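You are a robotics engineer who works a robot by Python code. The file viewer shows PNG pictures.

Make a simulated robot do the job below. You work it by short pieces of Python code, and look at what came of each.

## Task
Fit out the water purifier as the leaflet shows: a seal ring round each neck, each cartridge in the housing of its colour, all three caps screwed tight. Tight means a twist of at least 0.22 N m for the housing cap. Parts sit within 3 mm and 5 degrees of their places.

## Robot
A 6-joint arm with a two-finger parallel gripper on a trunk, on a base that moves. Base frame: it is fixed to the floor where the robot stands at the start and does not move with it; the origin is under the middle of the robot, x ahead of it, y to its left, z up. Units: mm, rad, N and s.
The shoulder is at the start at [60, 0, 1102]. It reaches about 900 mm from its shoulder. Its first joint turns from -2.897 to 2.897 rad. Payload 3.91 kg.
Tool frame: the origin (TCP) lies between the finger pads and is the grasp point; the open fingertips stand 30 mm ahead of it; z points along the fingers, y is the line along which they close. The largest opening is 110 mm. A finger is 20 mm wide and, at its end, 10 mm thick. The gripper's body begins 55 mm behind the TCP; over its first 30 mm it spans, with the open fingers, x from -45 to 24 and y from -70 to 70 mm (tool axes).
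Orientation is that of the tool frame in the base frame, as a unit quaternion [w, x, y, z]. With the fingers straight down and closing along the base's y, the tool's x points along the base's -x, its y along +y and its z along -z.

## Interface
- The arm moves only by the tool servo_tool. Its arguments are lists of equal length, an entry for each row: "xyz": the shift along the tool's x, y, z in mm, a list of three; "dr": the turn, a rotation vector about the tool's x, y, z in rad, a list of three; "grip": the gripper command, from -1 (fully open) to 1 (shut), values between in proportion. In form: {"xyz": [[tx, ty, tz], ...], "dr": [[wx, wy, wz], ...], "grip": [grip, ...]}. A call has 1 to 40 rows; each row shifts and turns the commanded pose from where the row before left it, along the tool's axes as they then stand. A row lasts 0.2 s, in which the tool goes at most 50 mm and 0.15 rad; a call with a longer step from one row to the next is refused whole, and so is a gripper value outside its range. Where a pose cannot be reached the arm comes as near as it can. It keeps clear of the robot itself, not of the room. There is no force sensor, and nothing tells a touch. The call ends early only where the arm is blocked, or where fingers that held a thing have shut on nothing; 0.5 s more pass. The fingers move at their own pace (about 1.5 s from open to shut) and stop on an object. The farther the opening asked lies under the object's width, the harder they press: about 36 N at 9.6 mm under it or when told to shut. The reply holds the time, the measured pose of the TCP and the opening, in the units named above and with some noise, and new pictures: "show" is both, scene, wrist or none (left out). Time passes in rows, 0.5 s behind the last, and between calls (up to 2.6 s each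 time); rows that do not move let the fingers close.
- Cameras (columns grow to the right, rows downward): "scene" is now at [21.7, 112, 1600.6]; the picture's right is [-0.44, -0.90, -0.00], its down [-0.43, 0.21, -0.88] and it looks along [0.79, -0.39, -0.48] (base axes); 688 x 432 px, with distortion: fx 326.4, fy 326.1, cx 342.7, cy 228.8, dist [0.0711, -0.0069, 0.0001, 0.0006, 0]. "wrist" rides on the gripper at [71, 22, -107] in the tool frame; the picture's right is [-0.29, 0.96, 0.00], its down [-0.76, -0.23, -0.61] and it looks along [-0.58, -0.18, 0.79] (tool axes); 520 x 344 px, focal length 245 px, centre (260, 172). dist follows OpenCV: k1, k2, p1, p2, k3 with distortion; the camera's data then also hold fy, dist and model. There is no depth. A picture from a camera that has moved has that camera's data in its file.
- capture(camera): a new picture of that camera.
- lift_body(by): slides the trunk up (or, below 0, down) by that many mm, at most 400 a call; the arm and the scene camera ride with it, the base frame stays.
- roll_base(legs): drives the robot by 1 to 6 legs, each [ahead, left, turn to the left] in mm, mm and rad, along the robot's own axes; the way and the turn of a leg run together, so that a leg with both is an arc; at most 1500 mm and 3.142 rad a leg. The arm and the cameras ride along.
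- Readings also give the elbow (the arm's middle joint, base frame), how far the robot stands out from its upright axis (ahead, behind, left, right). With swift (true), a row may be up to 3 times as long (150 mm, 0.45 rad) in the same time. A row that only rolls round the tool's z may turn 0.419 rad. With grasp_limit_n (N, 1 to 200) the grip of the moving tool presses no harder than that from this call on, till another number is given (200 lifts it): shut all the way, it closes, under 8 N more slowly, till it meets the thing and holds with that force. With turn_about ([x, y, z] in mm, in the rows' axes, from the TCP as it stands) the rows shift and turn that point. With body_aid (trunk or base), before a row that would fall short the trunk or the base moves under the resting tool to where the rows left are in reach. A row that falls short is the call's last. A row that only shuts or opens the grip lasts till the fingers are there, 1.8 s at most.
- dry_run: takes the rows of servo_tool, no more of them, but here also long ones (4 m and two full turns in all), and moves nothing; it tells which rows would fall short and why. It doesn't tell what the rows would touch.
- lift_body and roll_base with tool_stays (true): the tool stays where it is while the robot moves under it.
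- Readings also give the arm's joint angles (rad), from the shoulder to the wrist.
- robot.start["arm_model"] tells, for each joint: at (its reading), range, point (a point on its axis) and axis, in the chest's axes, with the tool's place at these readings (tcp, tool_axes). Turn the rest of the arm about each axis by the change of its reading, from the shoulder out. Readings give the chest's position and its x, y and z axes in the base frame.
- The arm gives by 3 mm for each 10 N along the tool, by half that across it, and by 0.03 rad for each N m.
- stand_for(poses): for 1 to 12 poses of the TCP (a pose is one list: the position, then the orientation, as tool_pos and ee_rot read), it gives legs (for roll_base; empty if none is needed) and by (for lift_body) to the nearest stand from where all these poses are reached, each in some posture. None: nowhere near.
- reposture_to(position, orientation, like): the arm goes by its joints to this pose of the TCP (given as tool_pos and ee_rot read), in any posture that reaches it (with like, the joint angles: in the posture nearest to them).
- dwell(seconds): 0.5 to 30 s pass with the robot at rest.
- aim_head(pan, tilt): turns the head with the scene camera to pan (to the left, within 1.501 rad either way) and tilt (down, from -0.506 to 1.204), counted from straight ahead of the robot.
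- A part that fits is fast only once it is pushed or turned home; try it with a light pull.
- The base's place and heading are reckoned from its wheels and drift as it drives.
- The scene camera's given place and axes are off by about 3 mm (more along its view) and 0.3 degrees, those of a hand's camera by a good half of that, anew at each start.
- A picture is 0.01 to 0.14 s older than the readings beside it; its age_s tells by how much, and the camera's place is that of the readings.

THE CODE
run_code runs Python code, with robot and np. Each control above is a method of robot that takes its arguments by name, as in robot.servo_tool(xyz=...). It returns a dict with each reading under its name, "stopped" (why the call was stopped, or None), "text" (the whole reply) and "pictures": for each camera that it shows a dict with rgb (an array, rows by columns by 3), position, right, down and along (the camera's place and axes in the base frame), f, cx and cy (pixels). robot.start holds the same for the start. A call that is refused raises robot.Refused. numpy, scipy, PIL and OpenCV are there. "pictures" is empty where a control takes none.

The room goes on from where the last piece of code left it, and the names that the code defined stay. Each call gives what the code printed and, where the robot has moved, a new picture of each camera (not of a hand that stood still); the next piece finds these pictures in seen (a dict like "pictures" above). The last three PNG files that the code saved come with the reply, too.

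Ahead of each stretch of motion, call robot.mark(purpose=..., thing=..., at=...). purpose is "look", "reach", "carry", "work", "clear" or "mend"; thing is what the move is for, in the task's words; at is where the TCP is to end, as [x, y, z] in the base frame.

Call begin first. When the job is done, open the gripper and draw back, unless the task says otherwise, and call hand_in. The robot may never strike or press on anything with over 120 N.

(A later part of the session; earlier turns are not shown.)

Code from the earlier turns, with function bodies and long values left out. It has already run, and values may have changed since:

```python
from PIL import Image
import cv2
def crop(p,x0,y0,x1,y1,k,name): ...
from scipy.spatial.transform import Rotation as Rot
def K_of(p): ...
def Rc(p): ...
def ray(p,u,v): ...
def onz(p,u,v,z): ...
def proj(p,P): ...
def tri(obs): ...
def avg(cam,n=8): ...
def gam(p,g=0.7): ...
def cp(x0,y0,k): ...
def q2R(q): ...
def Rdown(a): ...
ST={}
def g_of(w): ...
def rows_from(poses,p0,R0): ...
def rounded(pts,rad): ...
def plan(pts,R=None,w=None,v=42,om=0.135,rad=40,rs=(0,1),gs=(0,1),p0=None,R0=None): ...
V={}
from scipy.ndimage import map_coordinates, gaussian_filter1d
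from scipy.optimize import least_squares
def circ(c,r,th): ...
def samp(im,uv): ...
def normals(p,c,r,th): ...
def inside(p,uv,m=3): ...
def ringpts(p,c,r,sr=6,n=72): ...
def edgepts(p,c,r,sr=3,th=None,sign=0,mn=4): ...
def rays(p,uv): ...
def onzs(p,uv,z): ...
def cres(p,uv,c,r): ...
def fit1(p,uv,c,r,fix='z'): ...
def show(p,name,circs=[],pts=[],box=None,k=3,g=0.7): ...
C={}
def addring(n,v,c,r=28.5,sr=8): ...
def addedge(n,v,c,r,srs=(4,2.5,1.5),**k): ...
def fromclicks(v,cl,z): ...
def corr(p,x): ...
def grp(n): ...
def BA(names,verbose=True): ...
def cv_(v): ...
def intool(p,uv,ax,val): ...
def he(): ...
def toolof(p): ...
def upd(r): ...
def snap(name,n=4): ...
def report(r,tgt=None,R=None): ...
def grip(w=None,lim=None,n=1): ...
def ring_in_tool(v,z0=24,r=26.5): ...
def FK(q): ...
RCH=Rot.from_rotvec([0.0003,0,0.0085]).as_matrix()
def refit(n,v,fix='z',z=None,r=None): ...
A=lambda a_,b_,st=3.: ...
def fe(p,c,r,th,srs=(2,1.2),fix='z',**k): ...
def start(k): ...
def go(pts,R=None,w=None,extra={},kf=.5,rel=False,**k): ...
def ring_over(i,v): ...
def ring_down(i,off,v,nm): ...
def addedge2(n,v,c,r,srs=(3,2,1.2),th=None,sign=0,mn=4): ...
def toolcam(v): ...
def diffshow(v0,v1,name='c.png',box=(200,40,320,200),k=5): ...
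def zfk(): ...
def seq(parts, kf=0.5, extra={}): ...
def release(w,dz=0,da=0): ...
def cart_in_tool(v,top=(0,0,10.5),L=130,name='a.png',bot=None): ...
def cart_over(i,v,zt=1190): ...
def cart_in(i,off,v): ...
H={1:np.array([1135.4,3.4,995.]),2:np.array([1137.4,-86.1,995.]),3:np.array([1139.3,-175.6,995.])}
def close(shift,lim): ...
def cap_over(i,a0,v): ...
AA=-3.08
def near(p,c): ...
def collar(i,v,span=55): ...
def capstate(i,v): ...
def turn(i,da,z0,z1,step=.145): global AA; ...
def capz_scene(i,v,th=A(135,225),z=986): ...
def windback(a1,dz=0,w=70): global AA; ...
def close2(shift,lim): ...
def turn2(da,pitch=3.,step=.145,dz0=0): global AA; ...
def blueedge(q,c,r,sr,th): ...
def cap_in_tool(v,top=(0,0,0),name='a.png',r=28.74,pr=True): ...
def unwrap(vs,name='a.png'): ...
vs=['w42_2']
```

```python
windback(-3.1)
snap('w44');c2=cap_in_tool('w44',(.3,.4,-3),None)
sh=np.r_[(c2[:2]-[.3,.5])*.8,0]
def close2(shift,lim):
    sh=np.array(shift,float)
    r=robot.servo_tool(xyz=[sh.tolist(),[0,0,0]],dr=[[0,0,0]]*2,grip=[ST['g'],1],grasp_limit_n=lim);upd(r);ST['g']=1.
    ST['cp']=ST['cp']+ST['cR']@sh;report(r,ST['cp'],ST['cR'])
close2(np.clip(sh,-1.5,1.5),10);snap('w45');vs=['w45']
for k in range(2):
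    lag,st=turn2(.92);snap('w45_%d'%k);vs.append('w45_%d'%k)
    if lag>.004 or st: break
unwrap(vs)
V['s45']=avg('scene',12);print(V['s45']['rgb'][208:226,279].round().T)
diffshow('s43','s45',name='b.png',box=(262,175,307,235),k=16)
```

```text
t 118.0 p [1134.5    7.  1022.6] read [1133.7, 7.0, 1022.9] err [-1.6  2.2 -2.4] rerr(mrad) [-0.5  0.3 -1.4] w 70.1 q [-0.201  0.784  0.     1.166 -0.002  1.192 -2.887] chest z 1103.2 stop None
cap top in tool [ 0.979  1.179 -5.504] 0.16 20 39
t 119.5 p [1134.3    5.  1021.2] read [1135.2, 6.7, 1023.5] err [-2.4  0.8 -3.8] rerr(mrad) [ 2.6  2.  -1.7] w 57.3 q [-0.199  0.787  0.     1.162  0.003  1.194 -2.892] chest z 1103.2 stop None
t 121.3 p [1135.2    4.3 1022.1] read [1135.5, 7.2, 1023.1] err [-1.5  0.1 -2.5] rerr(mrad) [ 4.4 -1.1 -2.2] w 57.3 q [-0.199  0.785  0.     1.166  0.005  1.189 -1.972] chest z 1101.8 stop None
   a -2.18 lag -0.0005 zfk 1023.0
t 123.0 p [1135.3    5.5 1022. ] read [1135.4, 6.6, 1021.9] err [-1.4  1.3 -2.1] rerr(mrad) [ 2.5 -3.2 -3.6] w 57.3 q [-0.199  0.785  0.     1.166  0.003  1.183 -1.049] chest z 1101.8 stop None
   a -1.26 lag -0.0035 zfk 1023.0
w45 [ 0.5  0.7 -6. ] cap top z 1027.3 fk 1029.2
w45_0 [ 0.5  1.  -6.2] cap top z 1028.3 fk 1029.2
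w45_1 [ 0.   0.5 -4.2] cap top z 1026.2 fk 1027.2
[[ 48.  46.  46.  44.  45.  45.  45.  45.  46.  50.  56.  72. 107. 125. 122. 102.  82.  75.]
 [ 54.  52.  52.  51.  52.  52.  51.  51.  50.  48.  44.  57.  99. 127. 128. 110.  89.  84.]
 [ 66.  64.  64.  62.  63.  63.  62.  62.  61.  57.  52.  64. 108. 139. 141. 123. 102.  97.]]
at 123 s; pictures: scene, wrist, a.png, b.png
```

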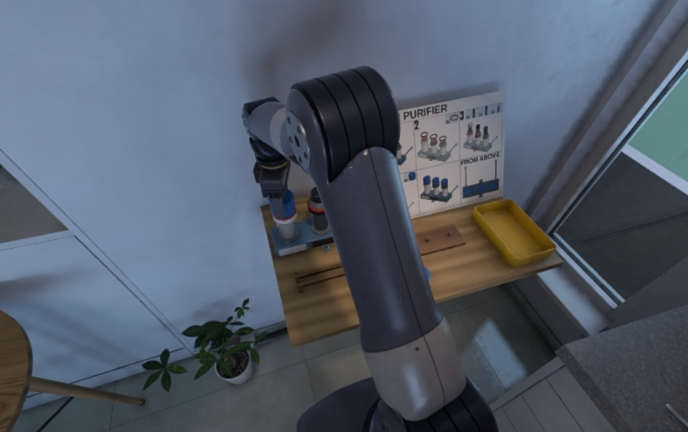

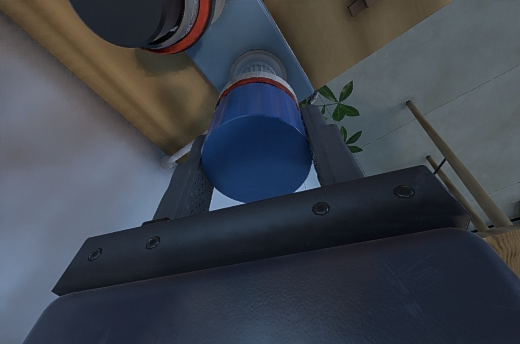

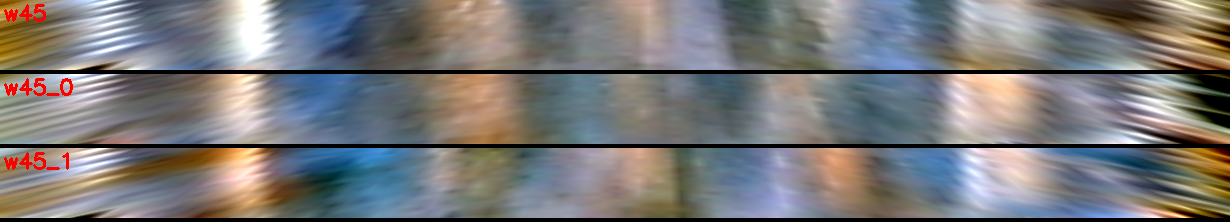

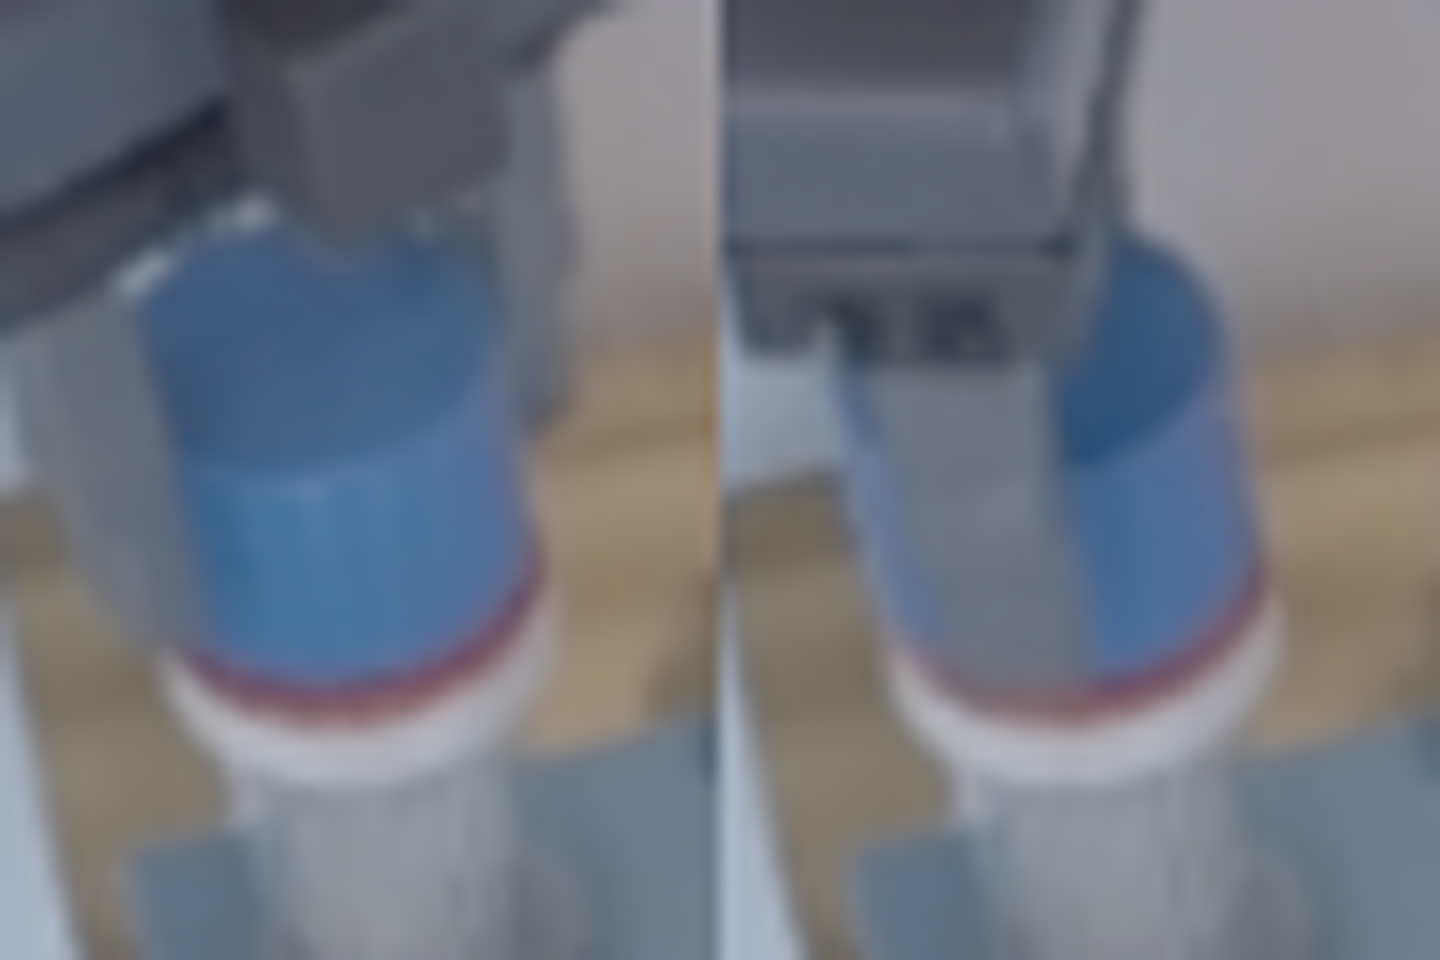

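```python
def profile(v):
    q=toolcam(v);c=cap_in_tool(v,(.5,.4,-3),None,pr=False);th=np.radians(np.arange(-35,70,.2))
    im=np.mean([samp(q['rgb'],proj(q,circ(c+[0,0,z],28.74,th)))[:,0] for z in np.linspace(6,37,30)],0)
    g=gaussian_filter1d(im,4,order=1);g-=gaussian_filter1d(g,40);return g/np.linalg.norm(g)
def slip(v0,v1):
    a_,b_=profile(v0),profile(v1);cs=np.correlate(b_,a_,'full');m=len(a_)-1;w=cs[m-40:m+41];return round((w.argmax()-40)*.2,1),round(w.max(),2),round(w[33:48].max(),2)
for a_,b_ in [('w36','w37'),('w38','w39'),('w39','w40'),('w42_0','w42_1'),('w43_0','w43_1'),('w43_1','w45'),('w45','w45_0'),('w45_0','w45_1')]: print(a_,b_,slip(a_,b_))
vs=['w45_1']
for k in range(3):
    lag,st=turn2(1.18);snap('w46_%d'%k);vs.append('w46_%d'%k);sl=slip(*vs[-2:]);print('   slip',sl)
    if lag>.004 or st or abs(sl[0])>2.5: break
unwrap(vs)
V['s46']=avg('scene',12);print(V['s46']['rgb'][208:226,279].round().T)
diffshow('s43','s46',name='b.png',box=(262,175,307,235),k=16)
```

```text
w36 w37 (np.float64(0.0), np.float64(0.7), np.float64(0.7))
w38 w39 (np.float64(0.0), np.float64(0.91), np.float64(0.91))
w39 w40 (np.float64(-4.6), np.float64(0.42), np.float64(0.05))
w42_0 w42_1 (np.float64(1.8), np.float64(0.57), np.float64(0.56))
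w43_0 w43_1 (np.float64(0.6), np.float64(0.86), np.float64(0.86))
w43_1 w45 (np.float64(-7.4), np.float64(0.45), np.float64(0.01))
w45 w45_0 (np.float64(-1.0), np.float64(0.86), np.float64(0.86))
w45_0 w45_1 (np.float64(0.6), np.float64(0.73), np.float64(0.73))
t 125.1 p [1135.5    4.3 1020.7] read [1135.6, 6.3, 1020.1] err [-1.2  0.1 -2.8] rerr(mrad) [-0.5 -4.2  0.7] w 57.3 q [-0.199  0.787  0.     1.164  0.     1.185  0.129] chest z 1101.8 stop None
   a -0.08 lag -0.0015 zfk 1022.6
   slip (np.float64(0.4), np.float64(0.87), np.float64(0.87))
t 127.2 p [1134.3    4.6 1019.7] read [1135.6, 5.2, 1021.2] err [-2.4  0.4 -3.3] rerr(mrad) [ 0.5 -2.5 -3. ] w 57.3 q [-0.199  0.787  0.     1.168  0.     1.182  1.311] chest z 1101.8 stop None
   a 1.1 lag -0.0035 zfk 1021.4
   slip (np.float64(-0.4), np.float64(0.89), np.float64(0.89))
t 129.4 p [1135.3    4.9 1019.8] read [1134.9, 5.5, 1018.4] err [-1.4  0.7 -2.6] rerr(mrad) [ 1.9 -5.4 -4.4] w 57.3 q [-0.199  0.787  0.     1.171  0.002  1.178  2.491] chest z 1101.8 stop None
   a 2.28 lag -0.0035 zfk 1020.5
   slip (np.float64(-0.4), np.float64(0.91), np.float64(0.91))
w45_1 [ 0.   0.5 -4.2] cap top z 1026.2 fk 1027.2
w46_0 [ 0.3  0.7 -5.8] cap top z 1026.5 fk 1028.3
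w46_1 [ 0.1  0.6 -5.5] cap top z 1025.3 fk 1026.9
w46_2 [-0.   0.6 -5.9] cap top z 1025.7 fk 1026.3
[[ 22.  22.  25.  26.  29.  31.  33.  34.  36.  43.  54.  76. 110. 128. 124. 104.  82.  76.]
 [ 40.  39.  40.  41.  42.  44.  45.  45.  44.  42.  41.  60. 103. 129. 130. 111.  90.  85.]
 [ 70.  69.  68.  68.  67.  68.  67.  66.  64.  60.  54.  69. 112. 141. 143. 125. 103.  98.]]
at 129 s; pictures: scene, wrist, a.png, b.png
```

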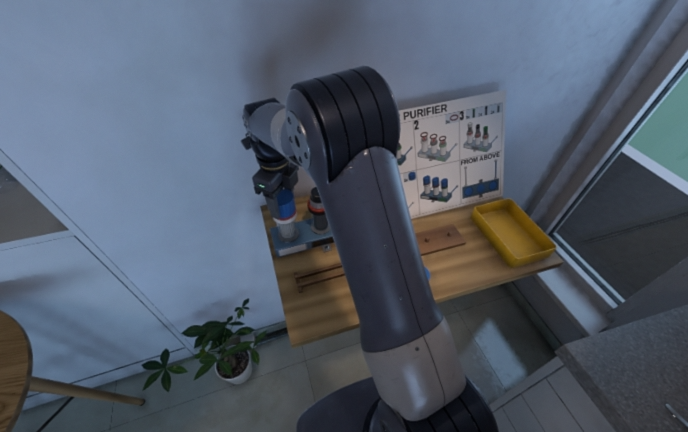

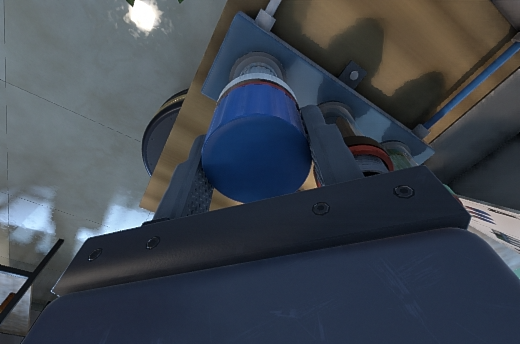

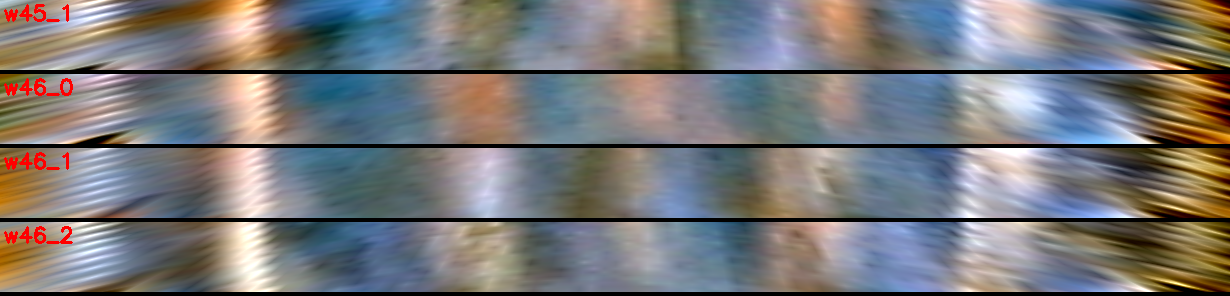

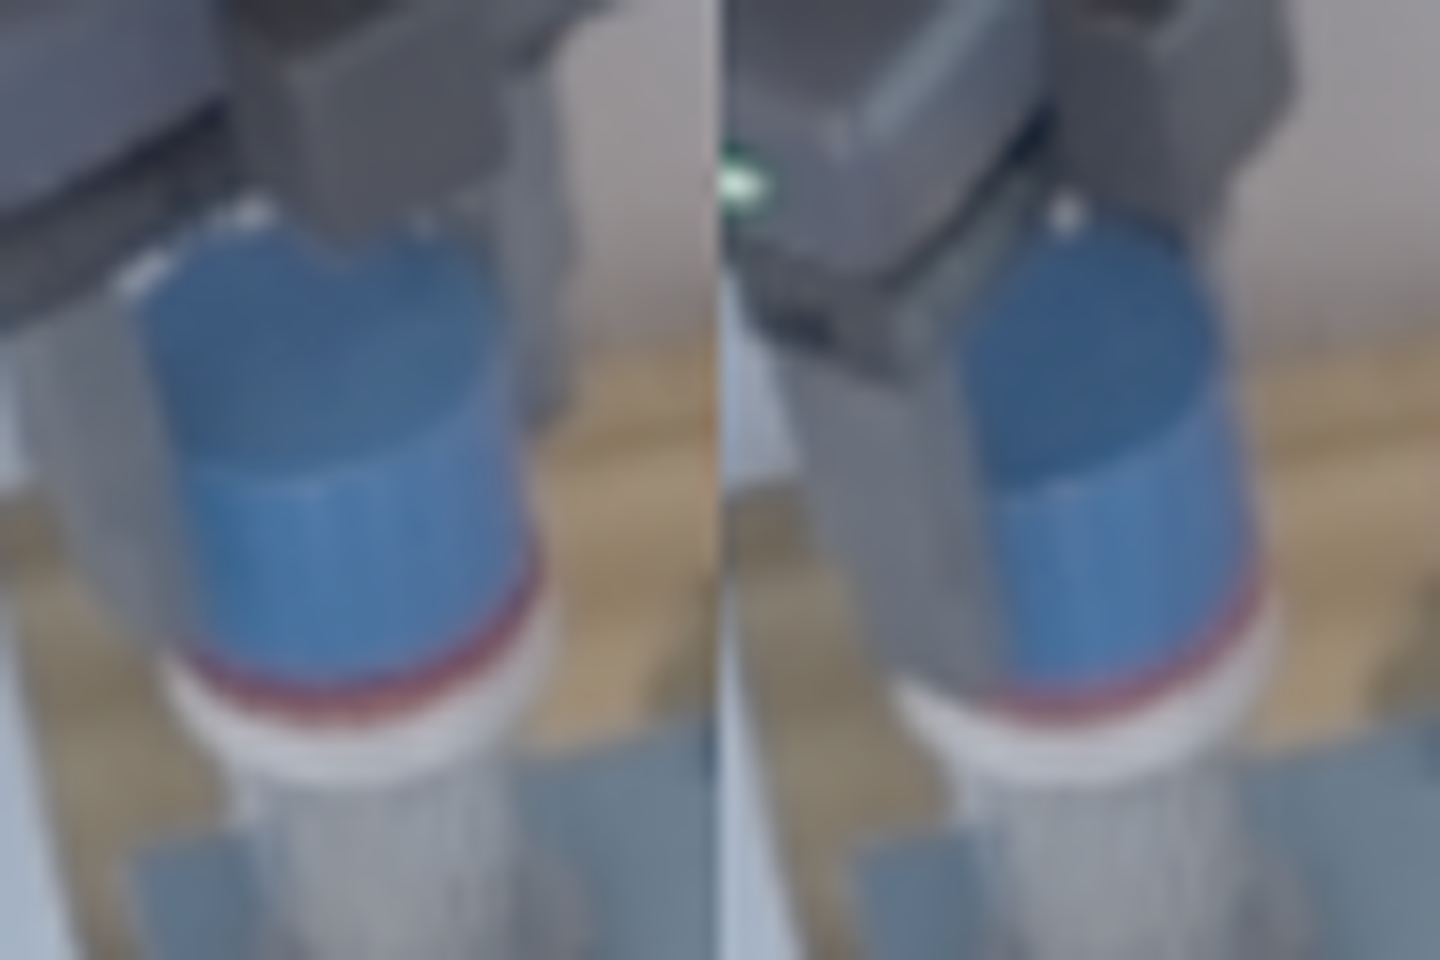

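```python
lag,st=turn2(.46);snap('w47');sl=slip('w46_2','w47');print('   slip',sl);vs=['w46_2','w47']
if not(lag>.004 or st or abs(sl[0])>2.5):
    windback(-3.1)
    snap('w48');c2=cap_in_tool('w48',(.3,.4,-5),None)
    close2(np.r_[np.clip((c2[:2]-[.3,.5])*.7,-1.5,1.5),-4],10);snap('w49');vs.append('w49')
    for k in range(3):
        lag,st=turn2(.92);snap('w49_%d'%k);vs.append('w49_%d'%k);sl=slip(*vs[-2:]);print('   slip',sl)
        if lag>.004 or st or abs(sl[0])>2.5: break
unwrap(vs)
V['s49']=avg('scene',12)
diffshow('s43','s49',name='b.png',box=(262,175,307,235),k=16)
```

```text
t 130.5 p [1134.9    5.6 1019.2] read [1134.7, 5.7, 1018.2] err [-1.8  1.4 -3. ] rerr(mrad) [ 0.1 -4.1 -5.8] w 57.3 q [-0.199  0.787  0.     1.171 -0.002  1.178  2.955] chest z 1101.8 stop None
   a 2.74 lag -0.0075 zfk 1020.5
   slip (np.float64(0.6), np.float64(0.97), np.float64(0.97))
t 134.3 p [1134.8    4.8 1018.6] read [1134.4, 6.0, 1018.2] err [-1.9  0.6 -3.6] rerr(mrad) [-1.8  0.9 -0.2] w 70.4 q [-0.201  0.792  0.     1.166 -0.002  1.183 -2.89 ] chest z 1101.8 stop None
cap top in tool [ 0.054  0.186 -7.353] 0.23 15 40
t 135.8 p [1134.8    5.2 1022.1] read [1133.4, 6.0, 1022.9] err [-1.8  0.8 -4.1] rerr(mrad) [ 0.5  2.5 -0.7] w 57.2 q [-0.199  0.785  0.     1.166  0.002  1.192 -2.894] chest z 1101.8 stop None
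t 137.6 p [1135.4    5.5 1021.4] read [1133.6, 5.3, 1022.3] err [-1.1  1.  -4.4] rerr(mrad) [ 2.4  0.4 -5.1] w 57.0 q [-0.199  0.785  0.     1.164  0.003  1.19  -1.969] chest z 1101.8 stop None
   a -2.18 lag -0.0035 zfk 1023.6
   slip (np.float64(0.0), np.float64(0.88), np.float64(0.88))
t 139.6 p [1133.6    4.8 1020.7] read [1135.6, 6.5, 1021.2] err [-2.9  0.4 -4.6] rerr(mrad) [-0.6 -1.   4.2] w 56.9 q [-0.201  0.787  0.     1.166  0.     1.185 -1.056] chest z 1101.8 stop None
   a -1.26 lag 0.0055 zfk 1022.0
   slip (np.float64(-0.4), np.float64(0.56), np.float64(0.56))
w46_2 [-0.   0.6 -5.9] cap top z 1025.7 fk 1026.3
w47 [-0.1  0.5 -5.6] cap top z 1024.8 fk 1026.0
w49 [ 0.8  0.5 -3.5] cap top z 1025.6 fk 1026.5
w49_0 [ 0.7  0.4 -2.7] cap top z 1024.1 fk 1026.3
w49_1 [-0.6  0.4 -0.3] cap top z 1021.1 fk 1022.3
at 140 s; pictures: scene, wrist, a.png, b.png
```

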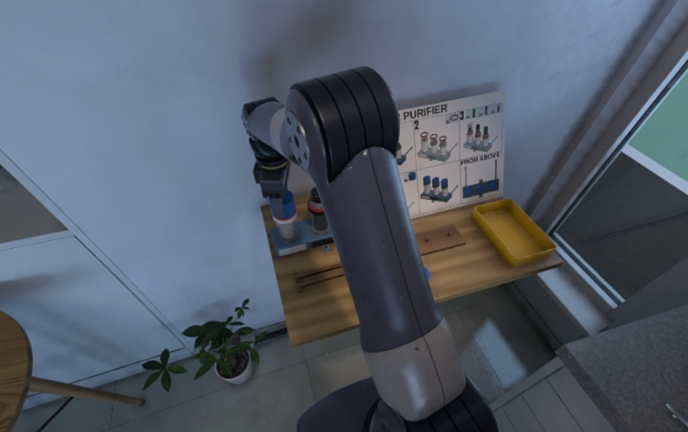

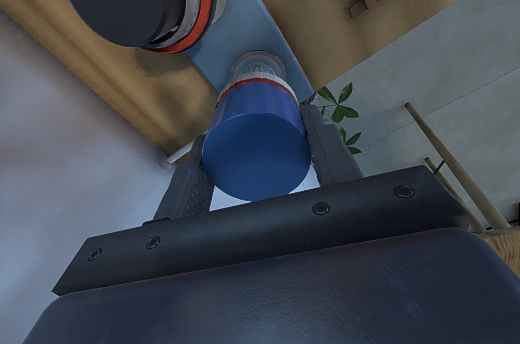

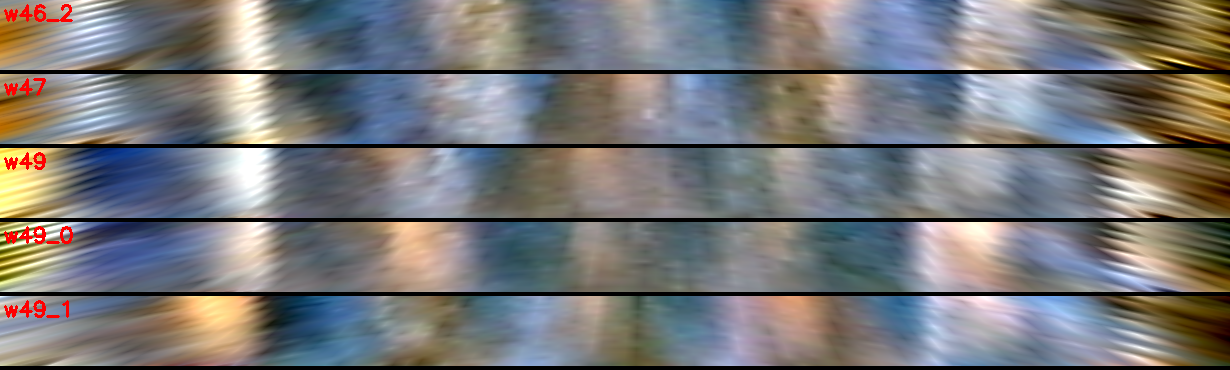

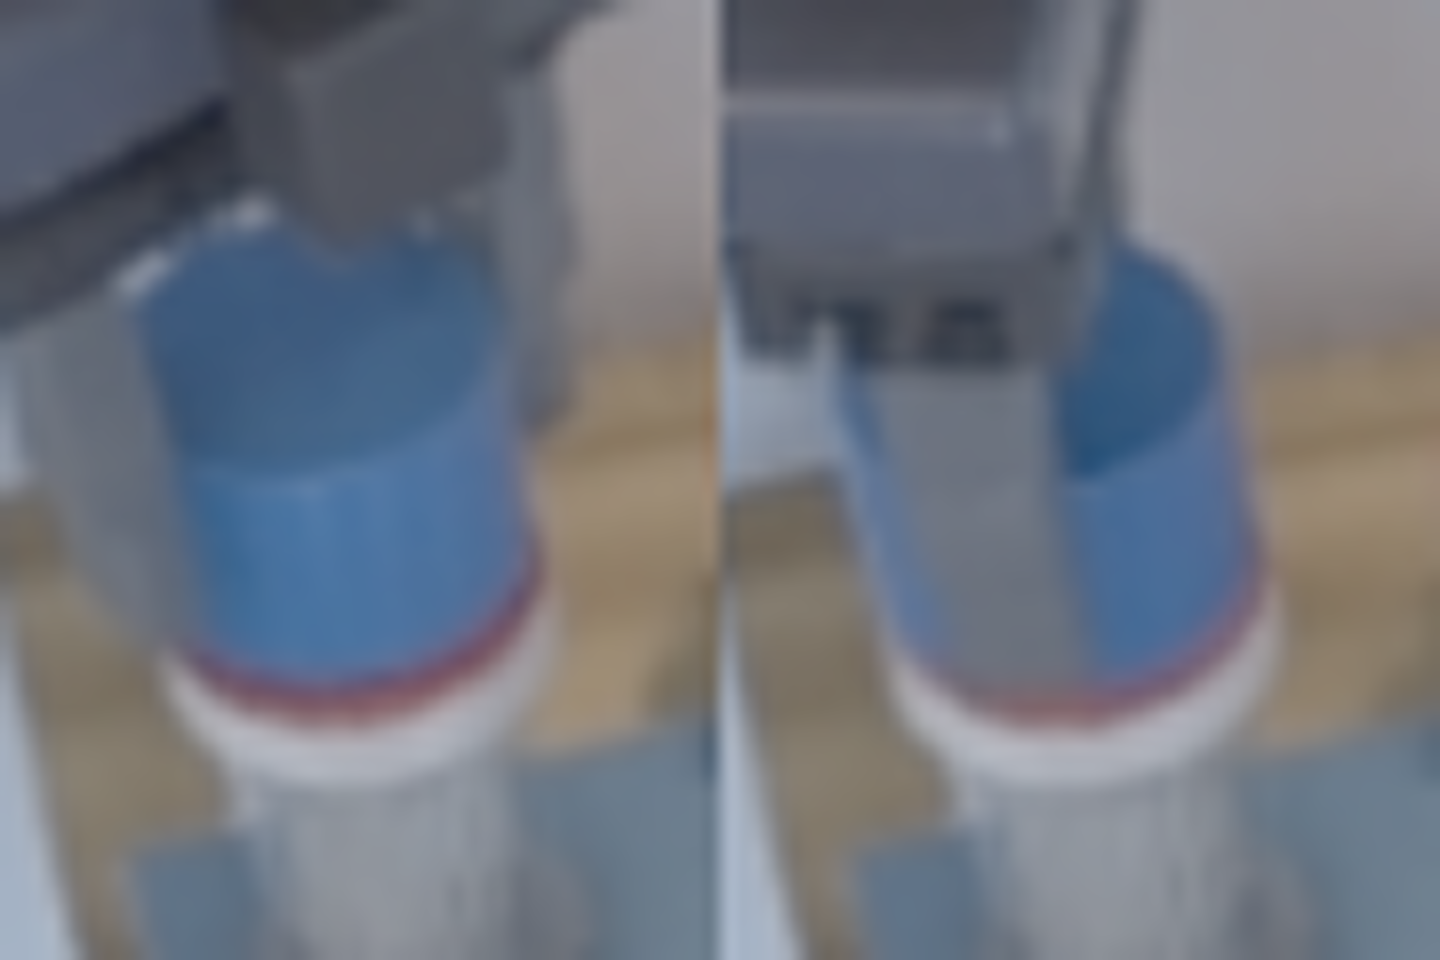

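```python
lag,st=turn2(.39,pitch=0,step=.1);snap('w50');sl=slip('w49_1','w50');print('   slip',sl,slip('w49_0','w50'))
unwrap(['w49','w49_0','w49_1','w50']);diffshow('w49_1','w50',box=(195,50,320,210),k=6)
```

```text
t 140.8 p [1134.5    4.7 1020.3] read [1134.1, 5.7, 1021.8] err [-2.1  0.2 -5.1] rerr(mrad) [ 3.7 -3.4  8.8] w 57.6 q [-0.199  0.785  0.     1.169  0.003  1.182 -0.672] chest z 1101.8 stop None
   a -0.87 lag 0.0095 zfk 1022.1
   slip (np.float64(-1.6), np.float64(0.7), np.float64(0.69)) (np.float64(-1.4), np.float64(0.46), np.float64(0.46))
w49 [ 0.8  0.5 -3.5] cap top z 1025.6 fk 1026.5
w49_0 [ 0.7  0.4 -2.7] cap top z 1024.1 fk 1026.3
w49_1 [-0.6  0.4 -0.3] cap top z 1021.1 fk 1022.3
w50 [-1.   0.2 -0.1] cap top z 1020.4 fk 1022.2
at 141 s; pictures: scene, wrist, a.png, c.png
```

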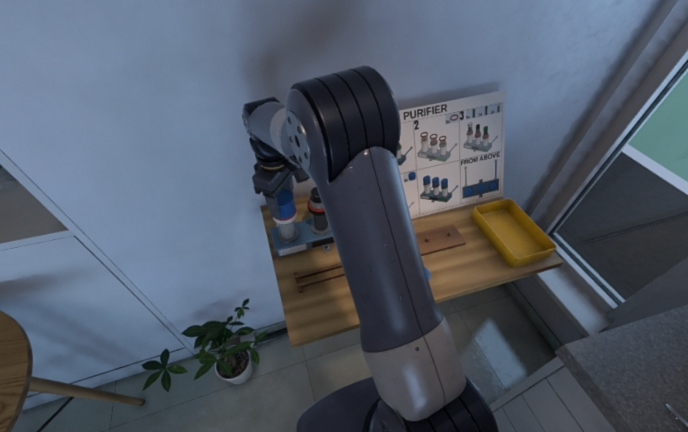

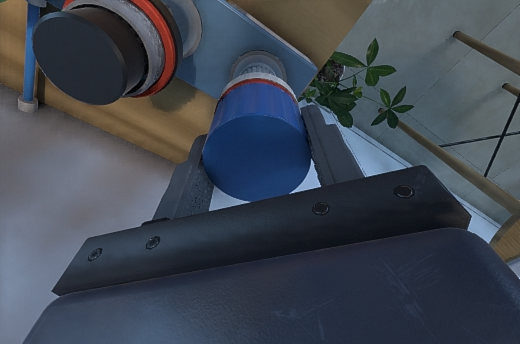

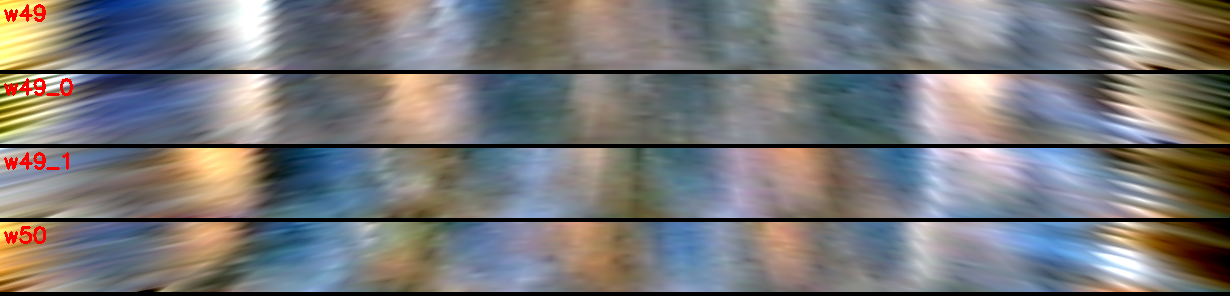

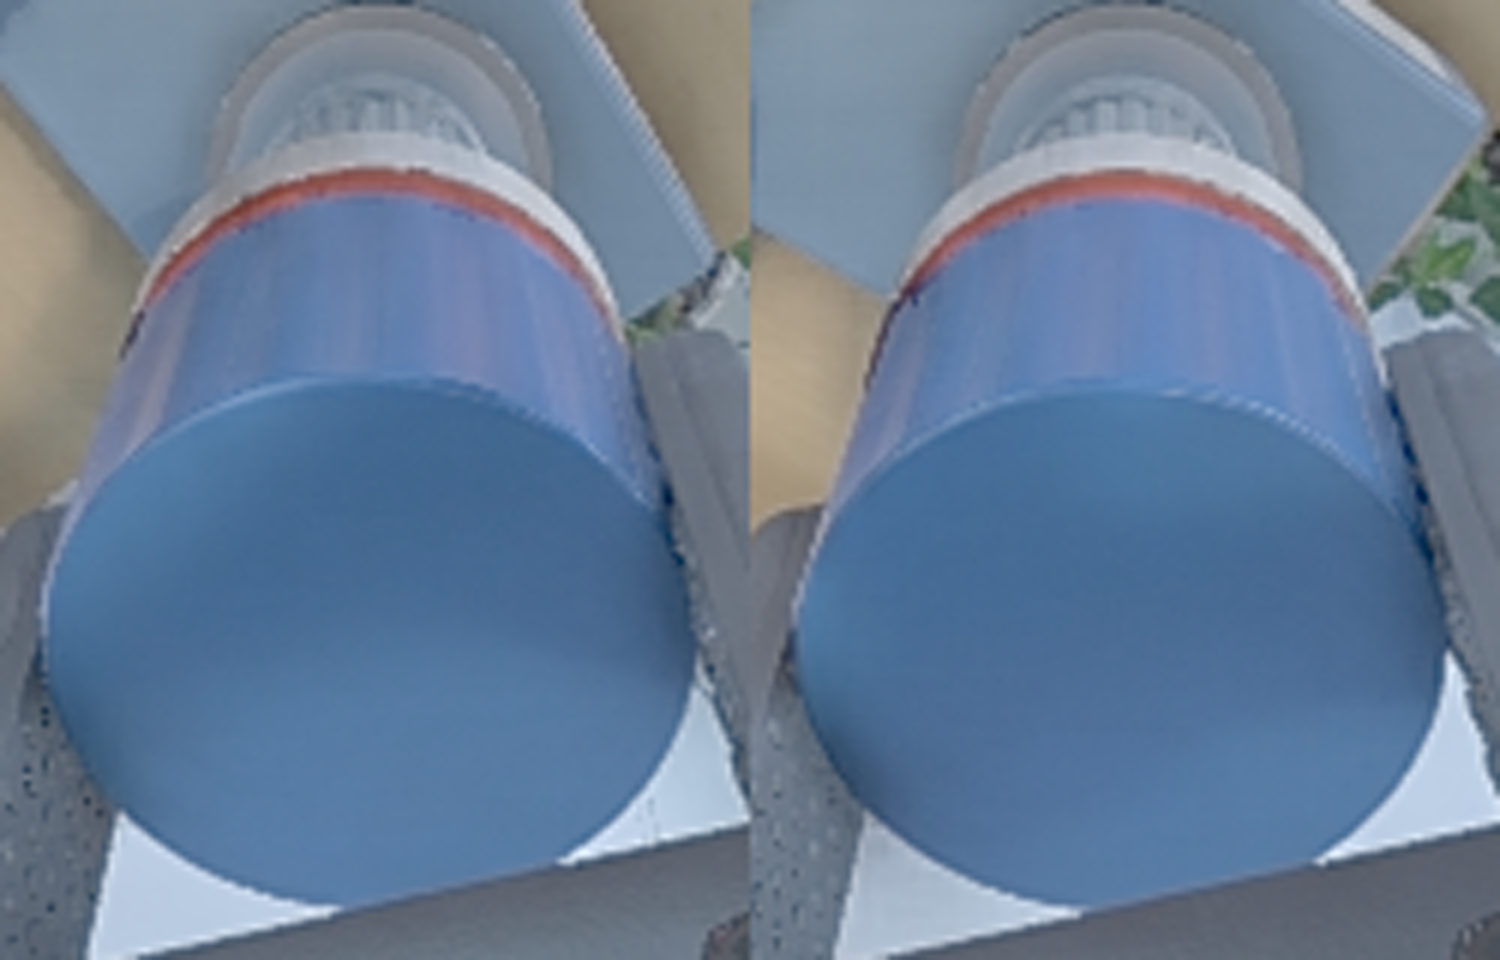

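```python
lag,st=turn2(.13,pitch=0,step=.07);snap('w51');sl=slip('w50','w51');print('   slip',sl)
unwrap(['w49_0','w49_1','w50','w51']);diffshow('w50','w51',box=(195,50,320,210),k=6)
```

```text
t 141.4 p [1134.6    3.2 1020.6] read [1133.7, 5.3, 1022.0] err [-1.9 -1.3 -4.7] rerr(mrad) [ 1.1 -2.3  5.8] w 57.3 q [-0.199  0.785  0.     1.169  0.     1.182 -0.539] chest z 1101.8 stop None
   a -0.74 lag 0.0065 zfk 1022.1
   slip (np.float64(-7.4), np.float64(0.8), np.float64(-0.24))
w49_0 [ 0.7  0.4 -2.7] cap top z 1024.1 fk 1026.3
w49_1 [-0.6  0.4 -0.3] cap top z 1021.1 fk 1022.3
w50 [-1.   0.2 -0.1] cap top z 1020.4 fk 1022.2
w51 [-1.5  0.4 -0.3] cap top z 1021.0 fk 1022.5
at 141 s; pictures: scene, wrist, a.png, c.png
```

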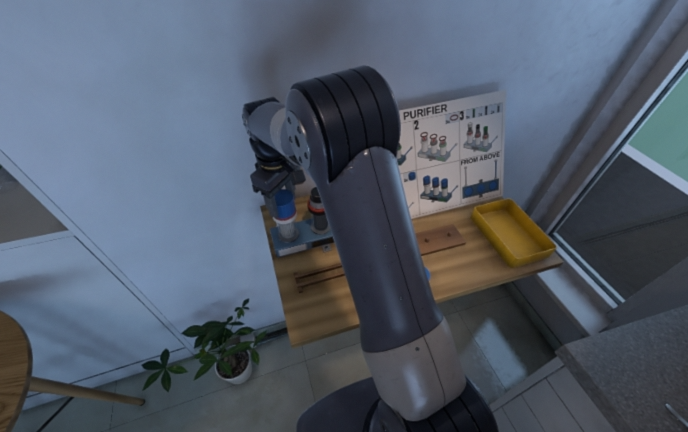

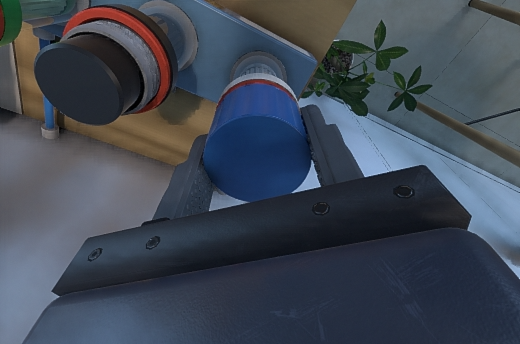

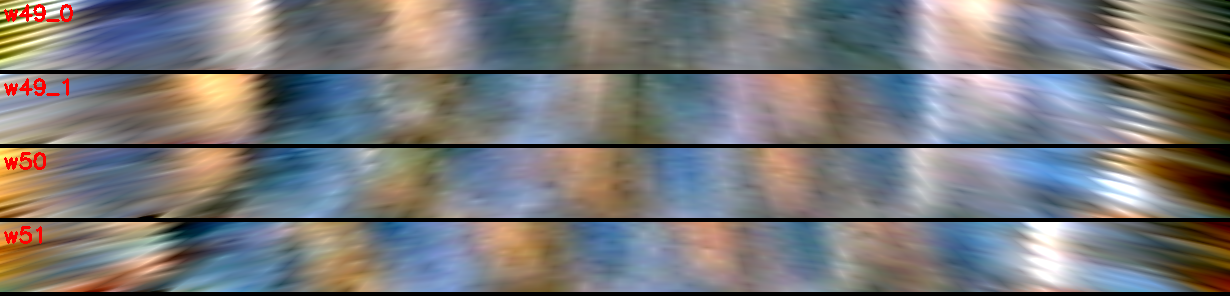

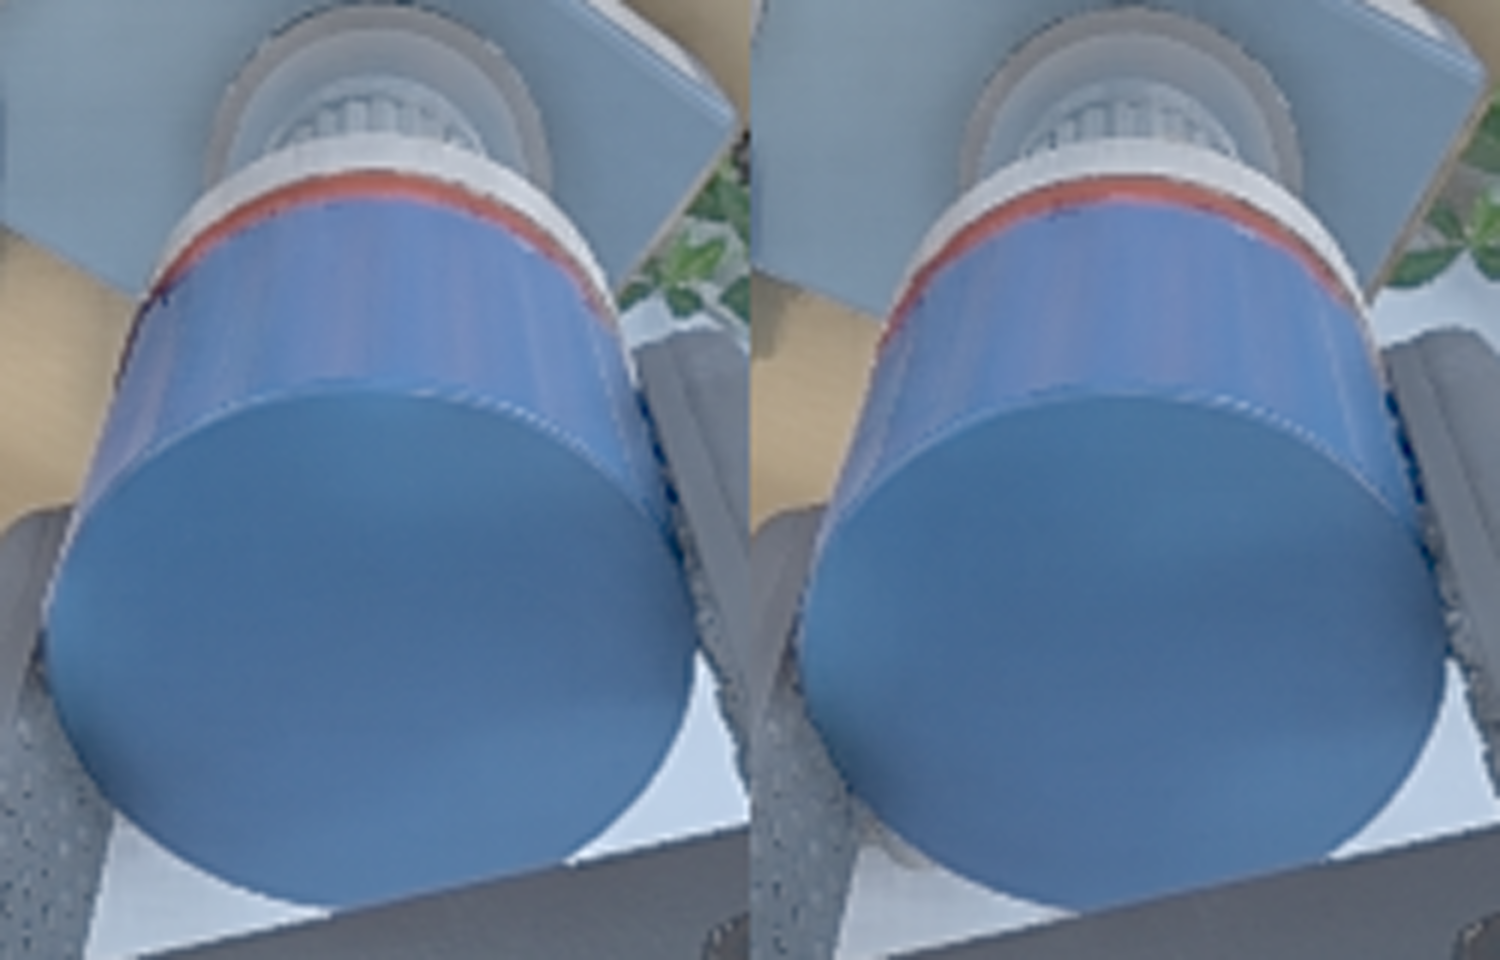

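```python
def turn2(da,pitch=3.,step=.145,dz0=0,lim=None,lead=0):
    global AA
    n=int(np.ceil(abs(da)/step));dz=pitch*da/2/np.pi
    xyz=[[0,0,dz/n] for k in range(n)];xyz[0][2]+=dz0
    k={} if lim is None else dict(grasp_limit_n=lim)
    r=robot.servo_tool(xyz=[[0,0,0]]*lead+xyz,dr=[[0,0,0]]*lead+[[0,0,da/n]]*n,grip=[ST['g']]*(n+lead),**k);upd(r);AA+=da
    ST['cp']=ST['cp']-[0,0,dz+dz0];ST['cR']=Rdown(AA);report(r,ST['cp'],ST['cR'])
    lag=AA-(ST['q'][6]+ST['q'][0]-.0085);print('   a',round(AA,2),'lag',round(lag,4),'zfk',round(zfk(),1))
    if r['stopped']: print(r['text'])
    return lag,r['stopped']
lag,st=turn2(.09,pitch=0,step=.035,lim=15);snap('w52');print('   slip',slip('w51','w52'))
```

```text
t 142.3 p [1133.3    3.5 1020.8] read [1133.7, 5.3, 1022.0] err [-3.2 -1.  -4.5] rerr(mrad) [-1.6 -0.7 17.5] w 57.3 q [-0.201  0.787  0.     1.166 -0.002  1.189 -0.457] chest z 1101.8 stop None
   a -0.65 lag 0.0165 zfk 1022.0
   slip (np.float64(-4.6), np.float64(0.92), np.float64(0.01))
at 142 s; pictures: scene, wrist
```

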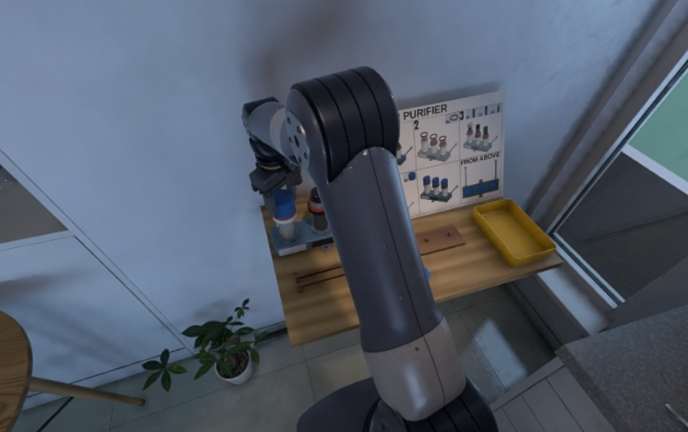

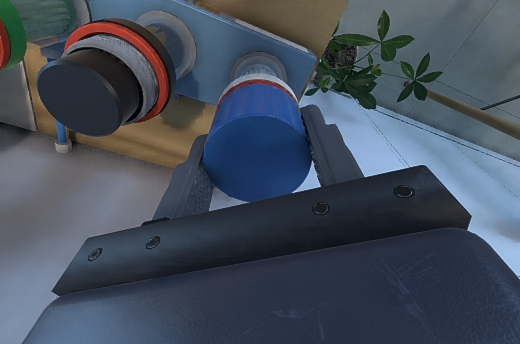

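```python
def rows_from(poses,p0,R0):
    xyz=[];dr=[]
    for p,R in poses:
        t=np.round(R0.T@(p-p0),1);w=np.round(Rot.from_matrix(R0.T@R).as_rotvec(),3)
        xyz.append(t.tolist());dr.append(w.tolist());p0=p0+R0@t;R0=R0@Rot.from_rotvec(w).as_matrix()
    return xyz,dr
def letgo(nm,i):
    a0=ST['q'][6]+ST['q'][0]
    robot.mark(purpose="clear",thing="cap on the %s housing"%nm,at=(H[i]+[0,0,90]).tolist())
    grip(w=75);da=ST['q'][6]+ST['q'][0]-a0;print('spring-back',round(da,4),'=> N m',round(da/.03,2))
    ST['cp']=(ST['p']+np.array(ST['r']['tool_pos']))/2
letgo('white',1)
def cap_fetch(n,nm,a_,v):
    c_=C[n][0];p0=ST['cp']
    robot.mark(purpose="reach",thing=nm+" housing cap",at=c_.round().tolist())
    go([[p0[0],p0[1],1115],[c_[0],c_[1],1060],c_],Rdown(a_),rad=60,rs=(.08,.9),om=.146)
    snap(v);return cap_in_tool(v)
cc=cap_fetch('cap2','second',-1.7,'w53')
```

```text
t 142.9 p [1133.7    5.9 1021.3] read [1132.9, 6.2, 1021.0] err [-2.9  1.5 -4.1] rerr(mrad) [-2.3  1.5 -0.9] w 75.2 q [-0.201  0.789  0.     1.164 -0.002  1.189 -0.438] chest z 1101.8 stop None
spring-back 0.019 => N m 0.63
t 146.9 p [ 915.1 -158.   890.8] read [914.4, -156.7, 891.0] err [ 0.8 -1.5 -1.6] rerr(mrad) [ 1.  -2.8  3.6] w 75.2 q [ 0.173  0.637  0.     2.056  0.007  0.443 -1.874] chest z 1101.4 stop None
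cap top in tool [-0.904  1.94  -2.125] 0.23 28 36
at 147 s; pictures: scene, wrist, a.png
```

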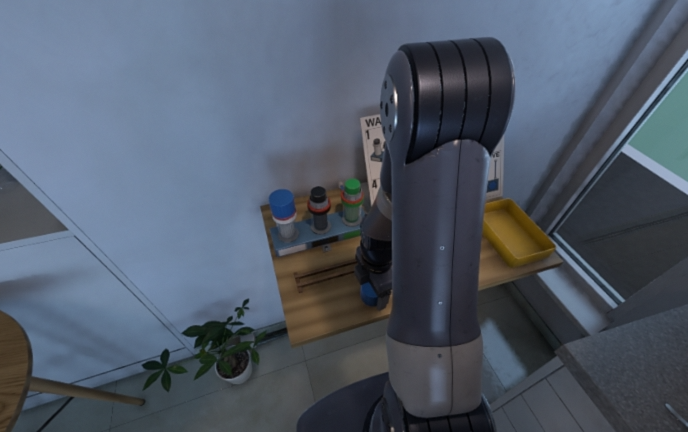

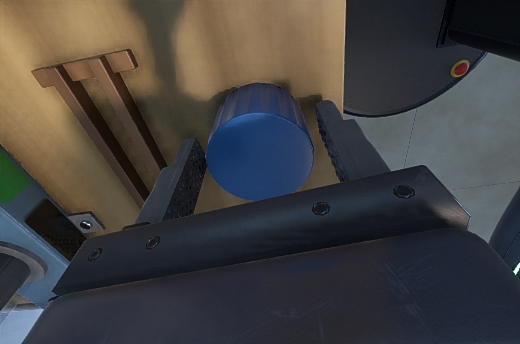

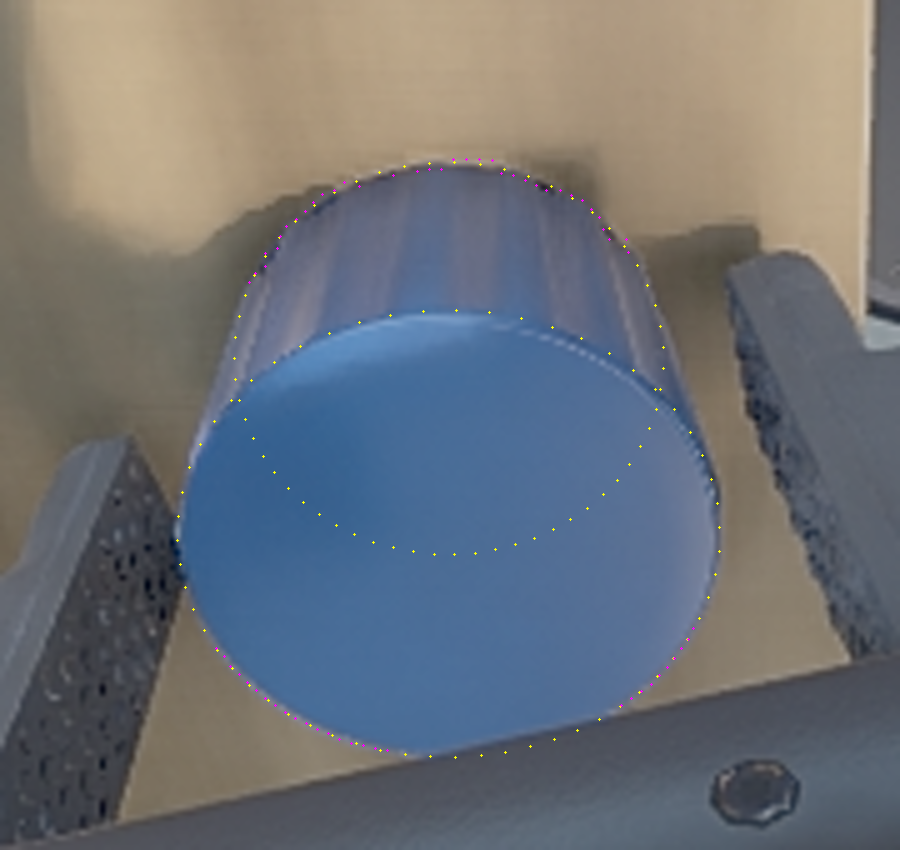

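```python
close([-1.1,1.4,0],15)
snap('w54');cc=cap_in_tool('w54',(0,0,-1.5),None)
def cap_over(i,a0,v):
    R=Rdown(a0);t=H[i]-R@(cc-[.2,.4,0]);x,y=t[:2];p0=ST['cp']
    go([[p0[0],p0[1],1105],[x,y,1120],[x,y,1046+cc[2]]],R,rad=70,rs=(.03,.9),om=.146)
    snap(v);c2=cap_in_tool(v,cc,name=None);p=cv_(v);bw=p['tp']+p['tR']@(cc+[0,0,43]);c_,u=collar(i,v);print('cap bottom',bw,'off',c_-bw)
    show(p,'a.png',circs=[(bw,28.74)],pts=[u],box=(195,40,320,140),k=9,g=.6);return (c_-bw)[:2]
for i in H: H[i]=H[i]+[-.2,.7,0]
robot.mark(purpose="carry",thing="second cap onto the black housing",at=[1137,-86,1031])
AA=-2.95
off=cap_over(2,AA,'w55')
print(collar(1,'w55')[0],collar(3,'w55')[0])
```

```text
t 148.7 p [ 914.3 -156.3  891.2] read [914.0, -156.0, 891.0] err [ 1.   0.3 -0.2] rerr(mrad) [ 1.7 -1.6  3.7] w 57.3 q [ 0.168  0.635  0.     2.059  0.002  0.445 -1.866] chest z 1101.4 stop None
cap top in tool [ 0.137  0.434 -1.834] 0.37 33 39
t 152.5 p [1139.   -85.3 1042.9] read [1136.8, -85.3, 1043.5] err [ 1.7  0.1 -1.3] rerr(mrad) [ 0.4 -0.8 -2.3] w 57.3 q [-0.031  0.737  0.     1.182  0.002  1.222 -2.908] chest z 1101.4 stop None
cap top in tool [ 0.904  1.231 -2.193] 0.44 31 40
collar 2 [1137.894  -84.968  961.769] 0.1 34
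cap bottom [1139.033  -85.762 1001.726] off [ -1.138   0.794 -39.957]
collar 1 [1136.194    4.291  961.769] 0.2 31
collar 3 [1139.681 -175.125  961.769] 0.15 26
[1136.194    4.291  961.769] [1139.681 -175.125  961.769]
at 153 s; pictures: scene, wrist, a.png
```

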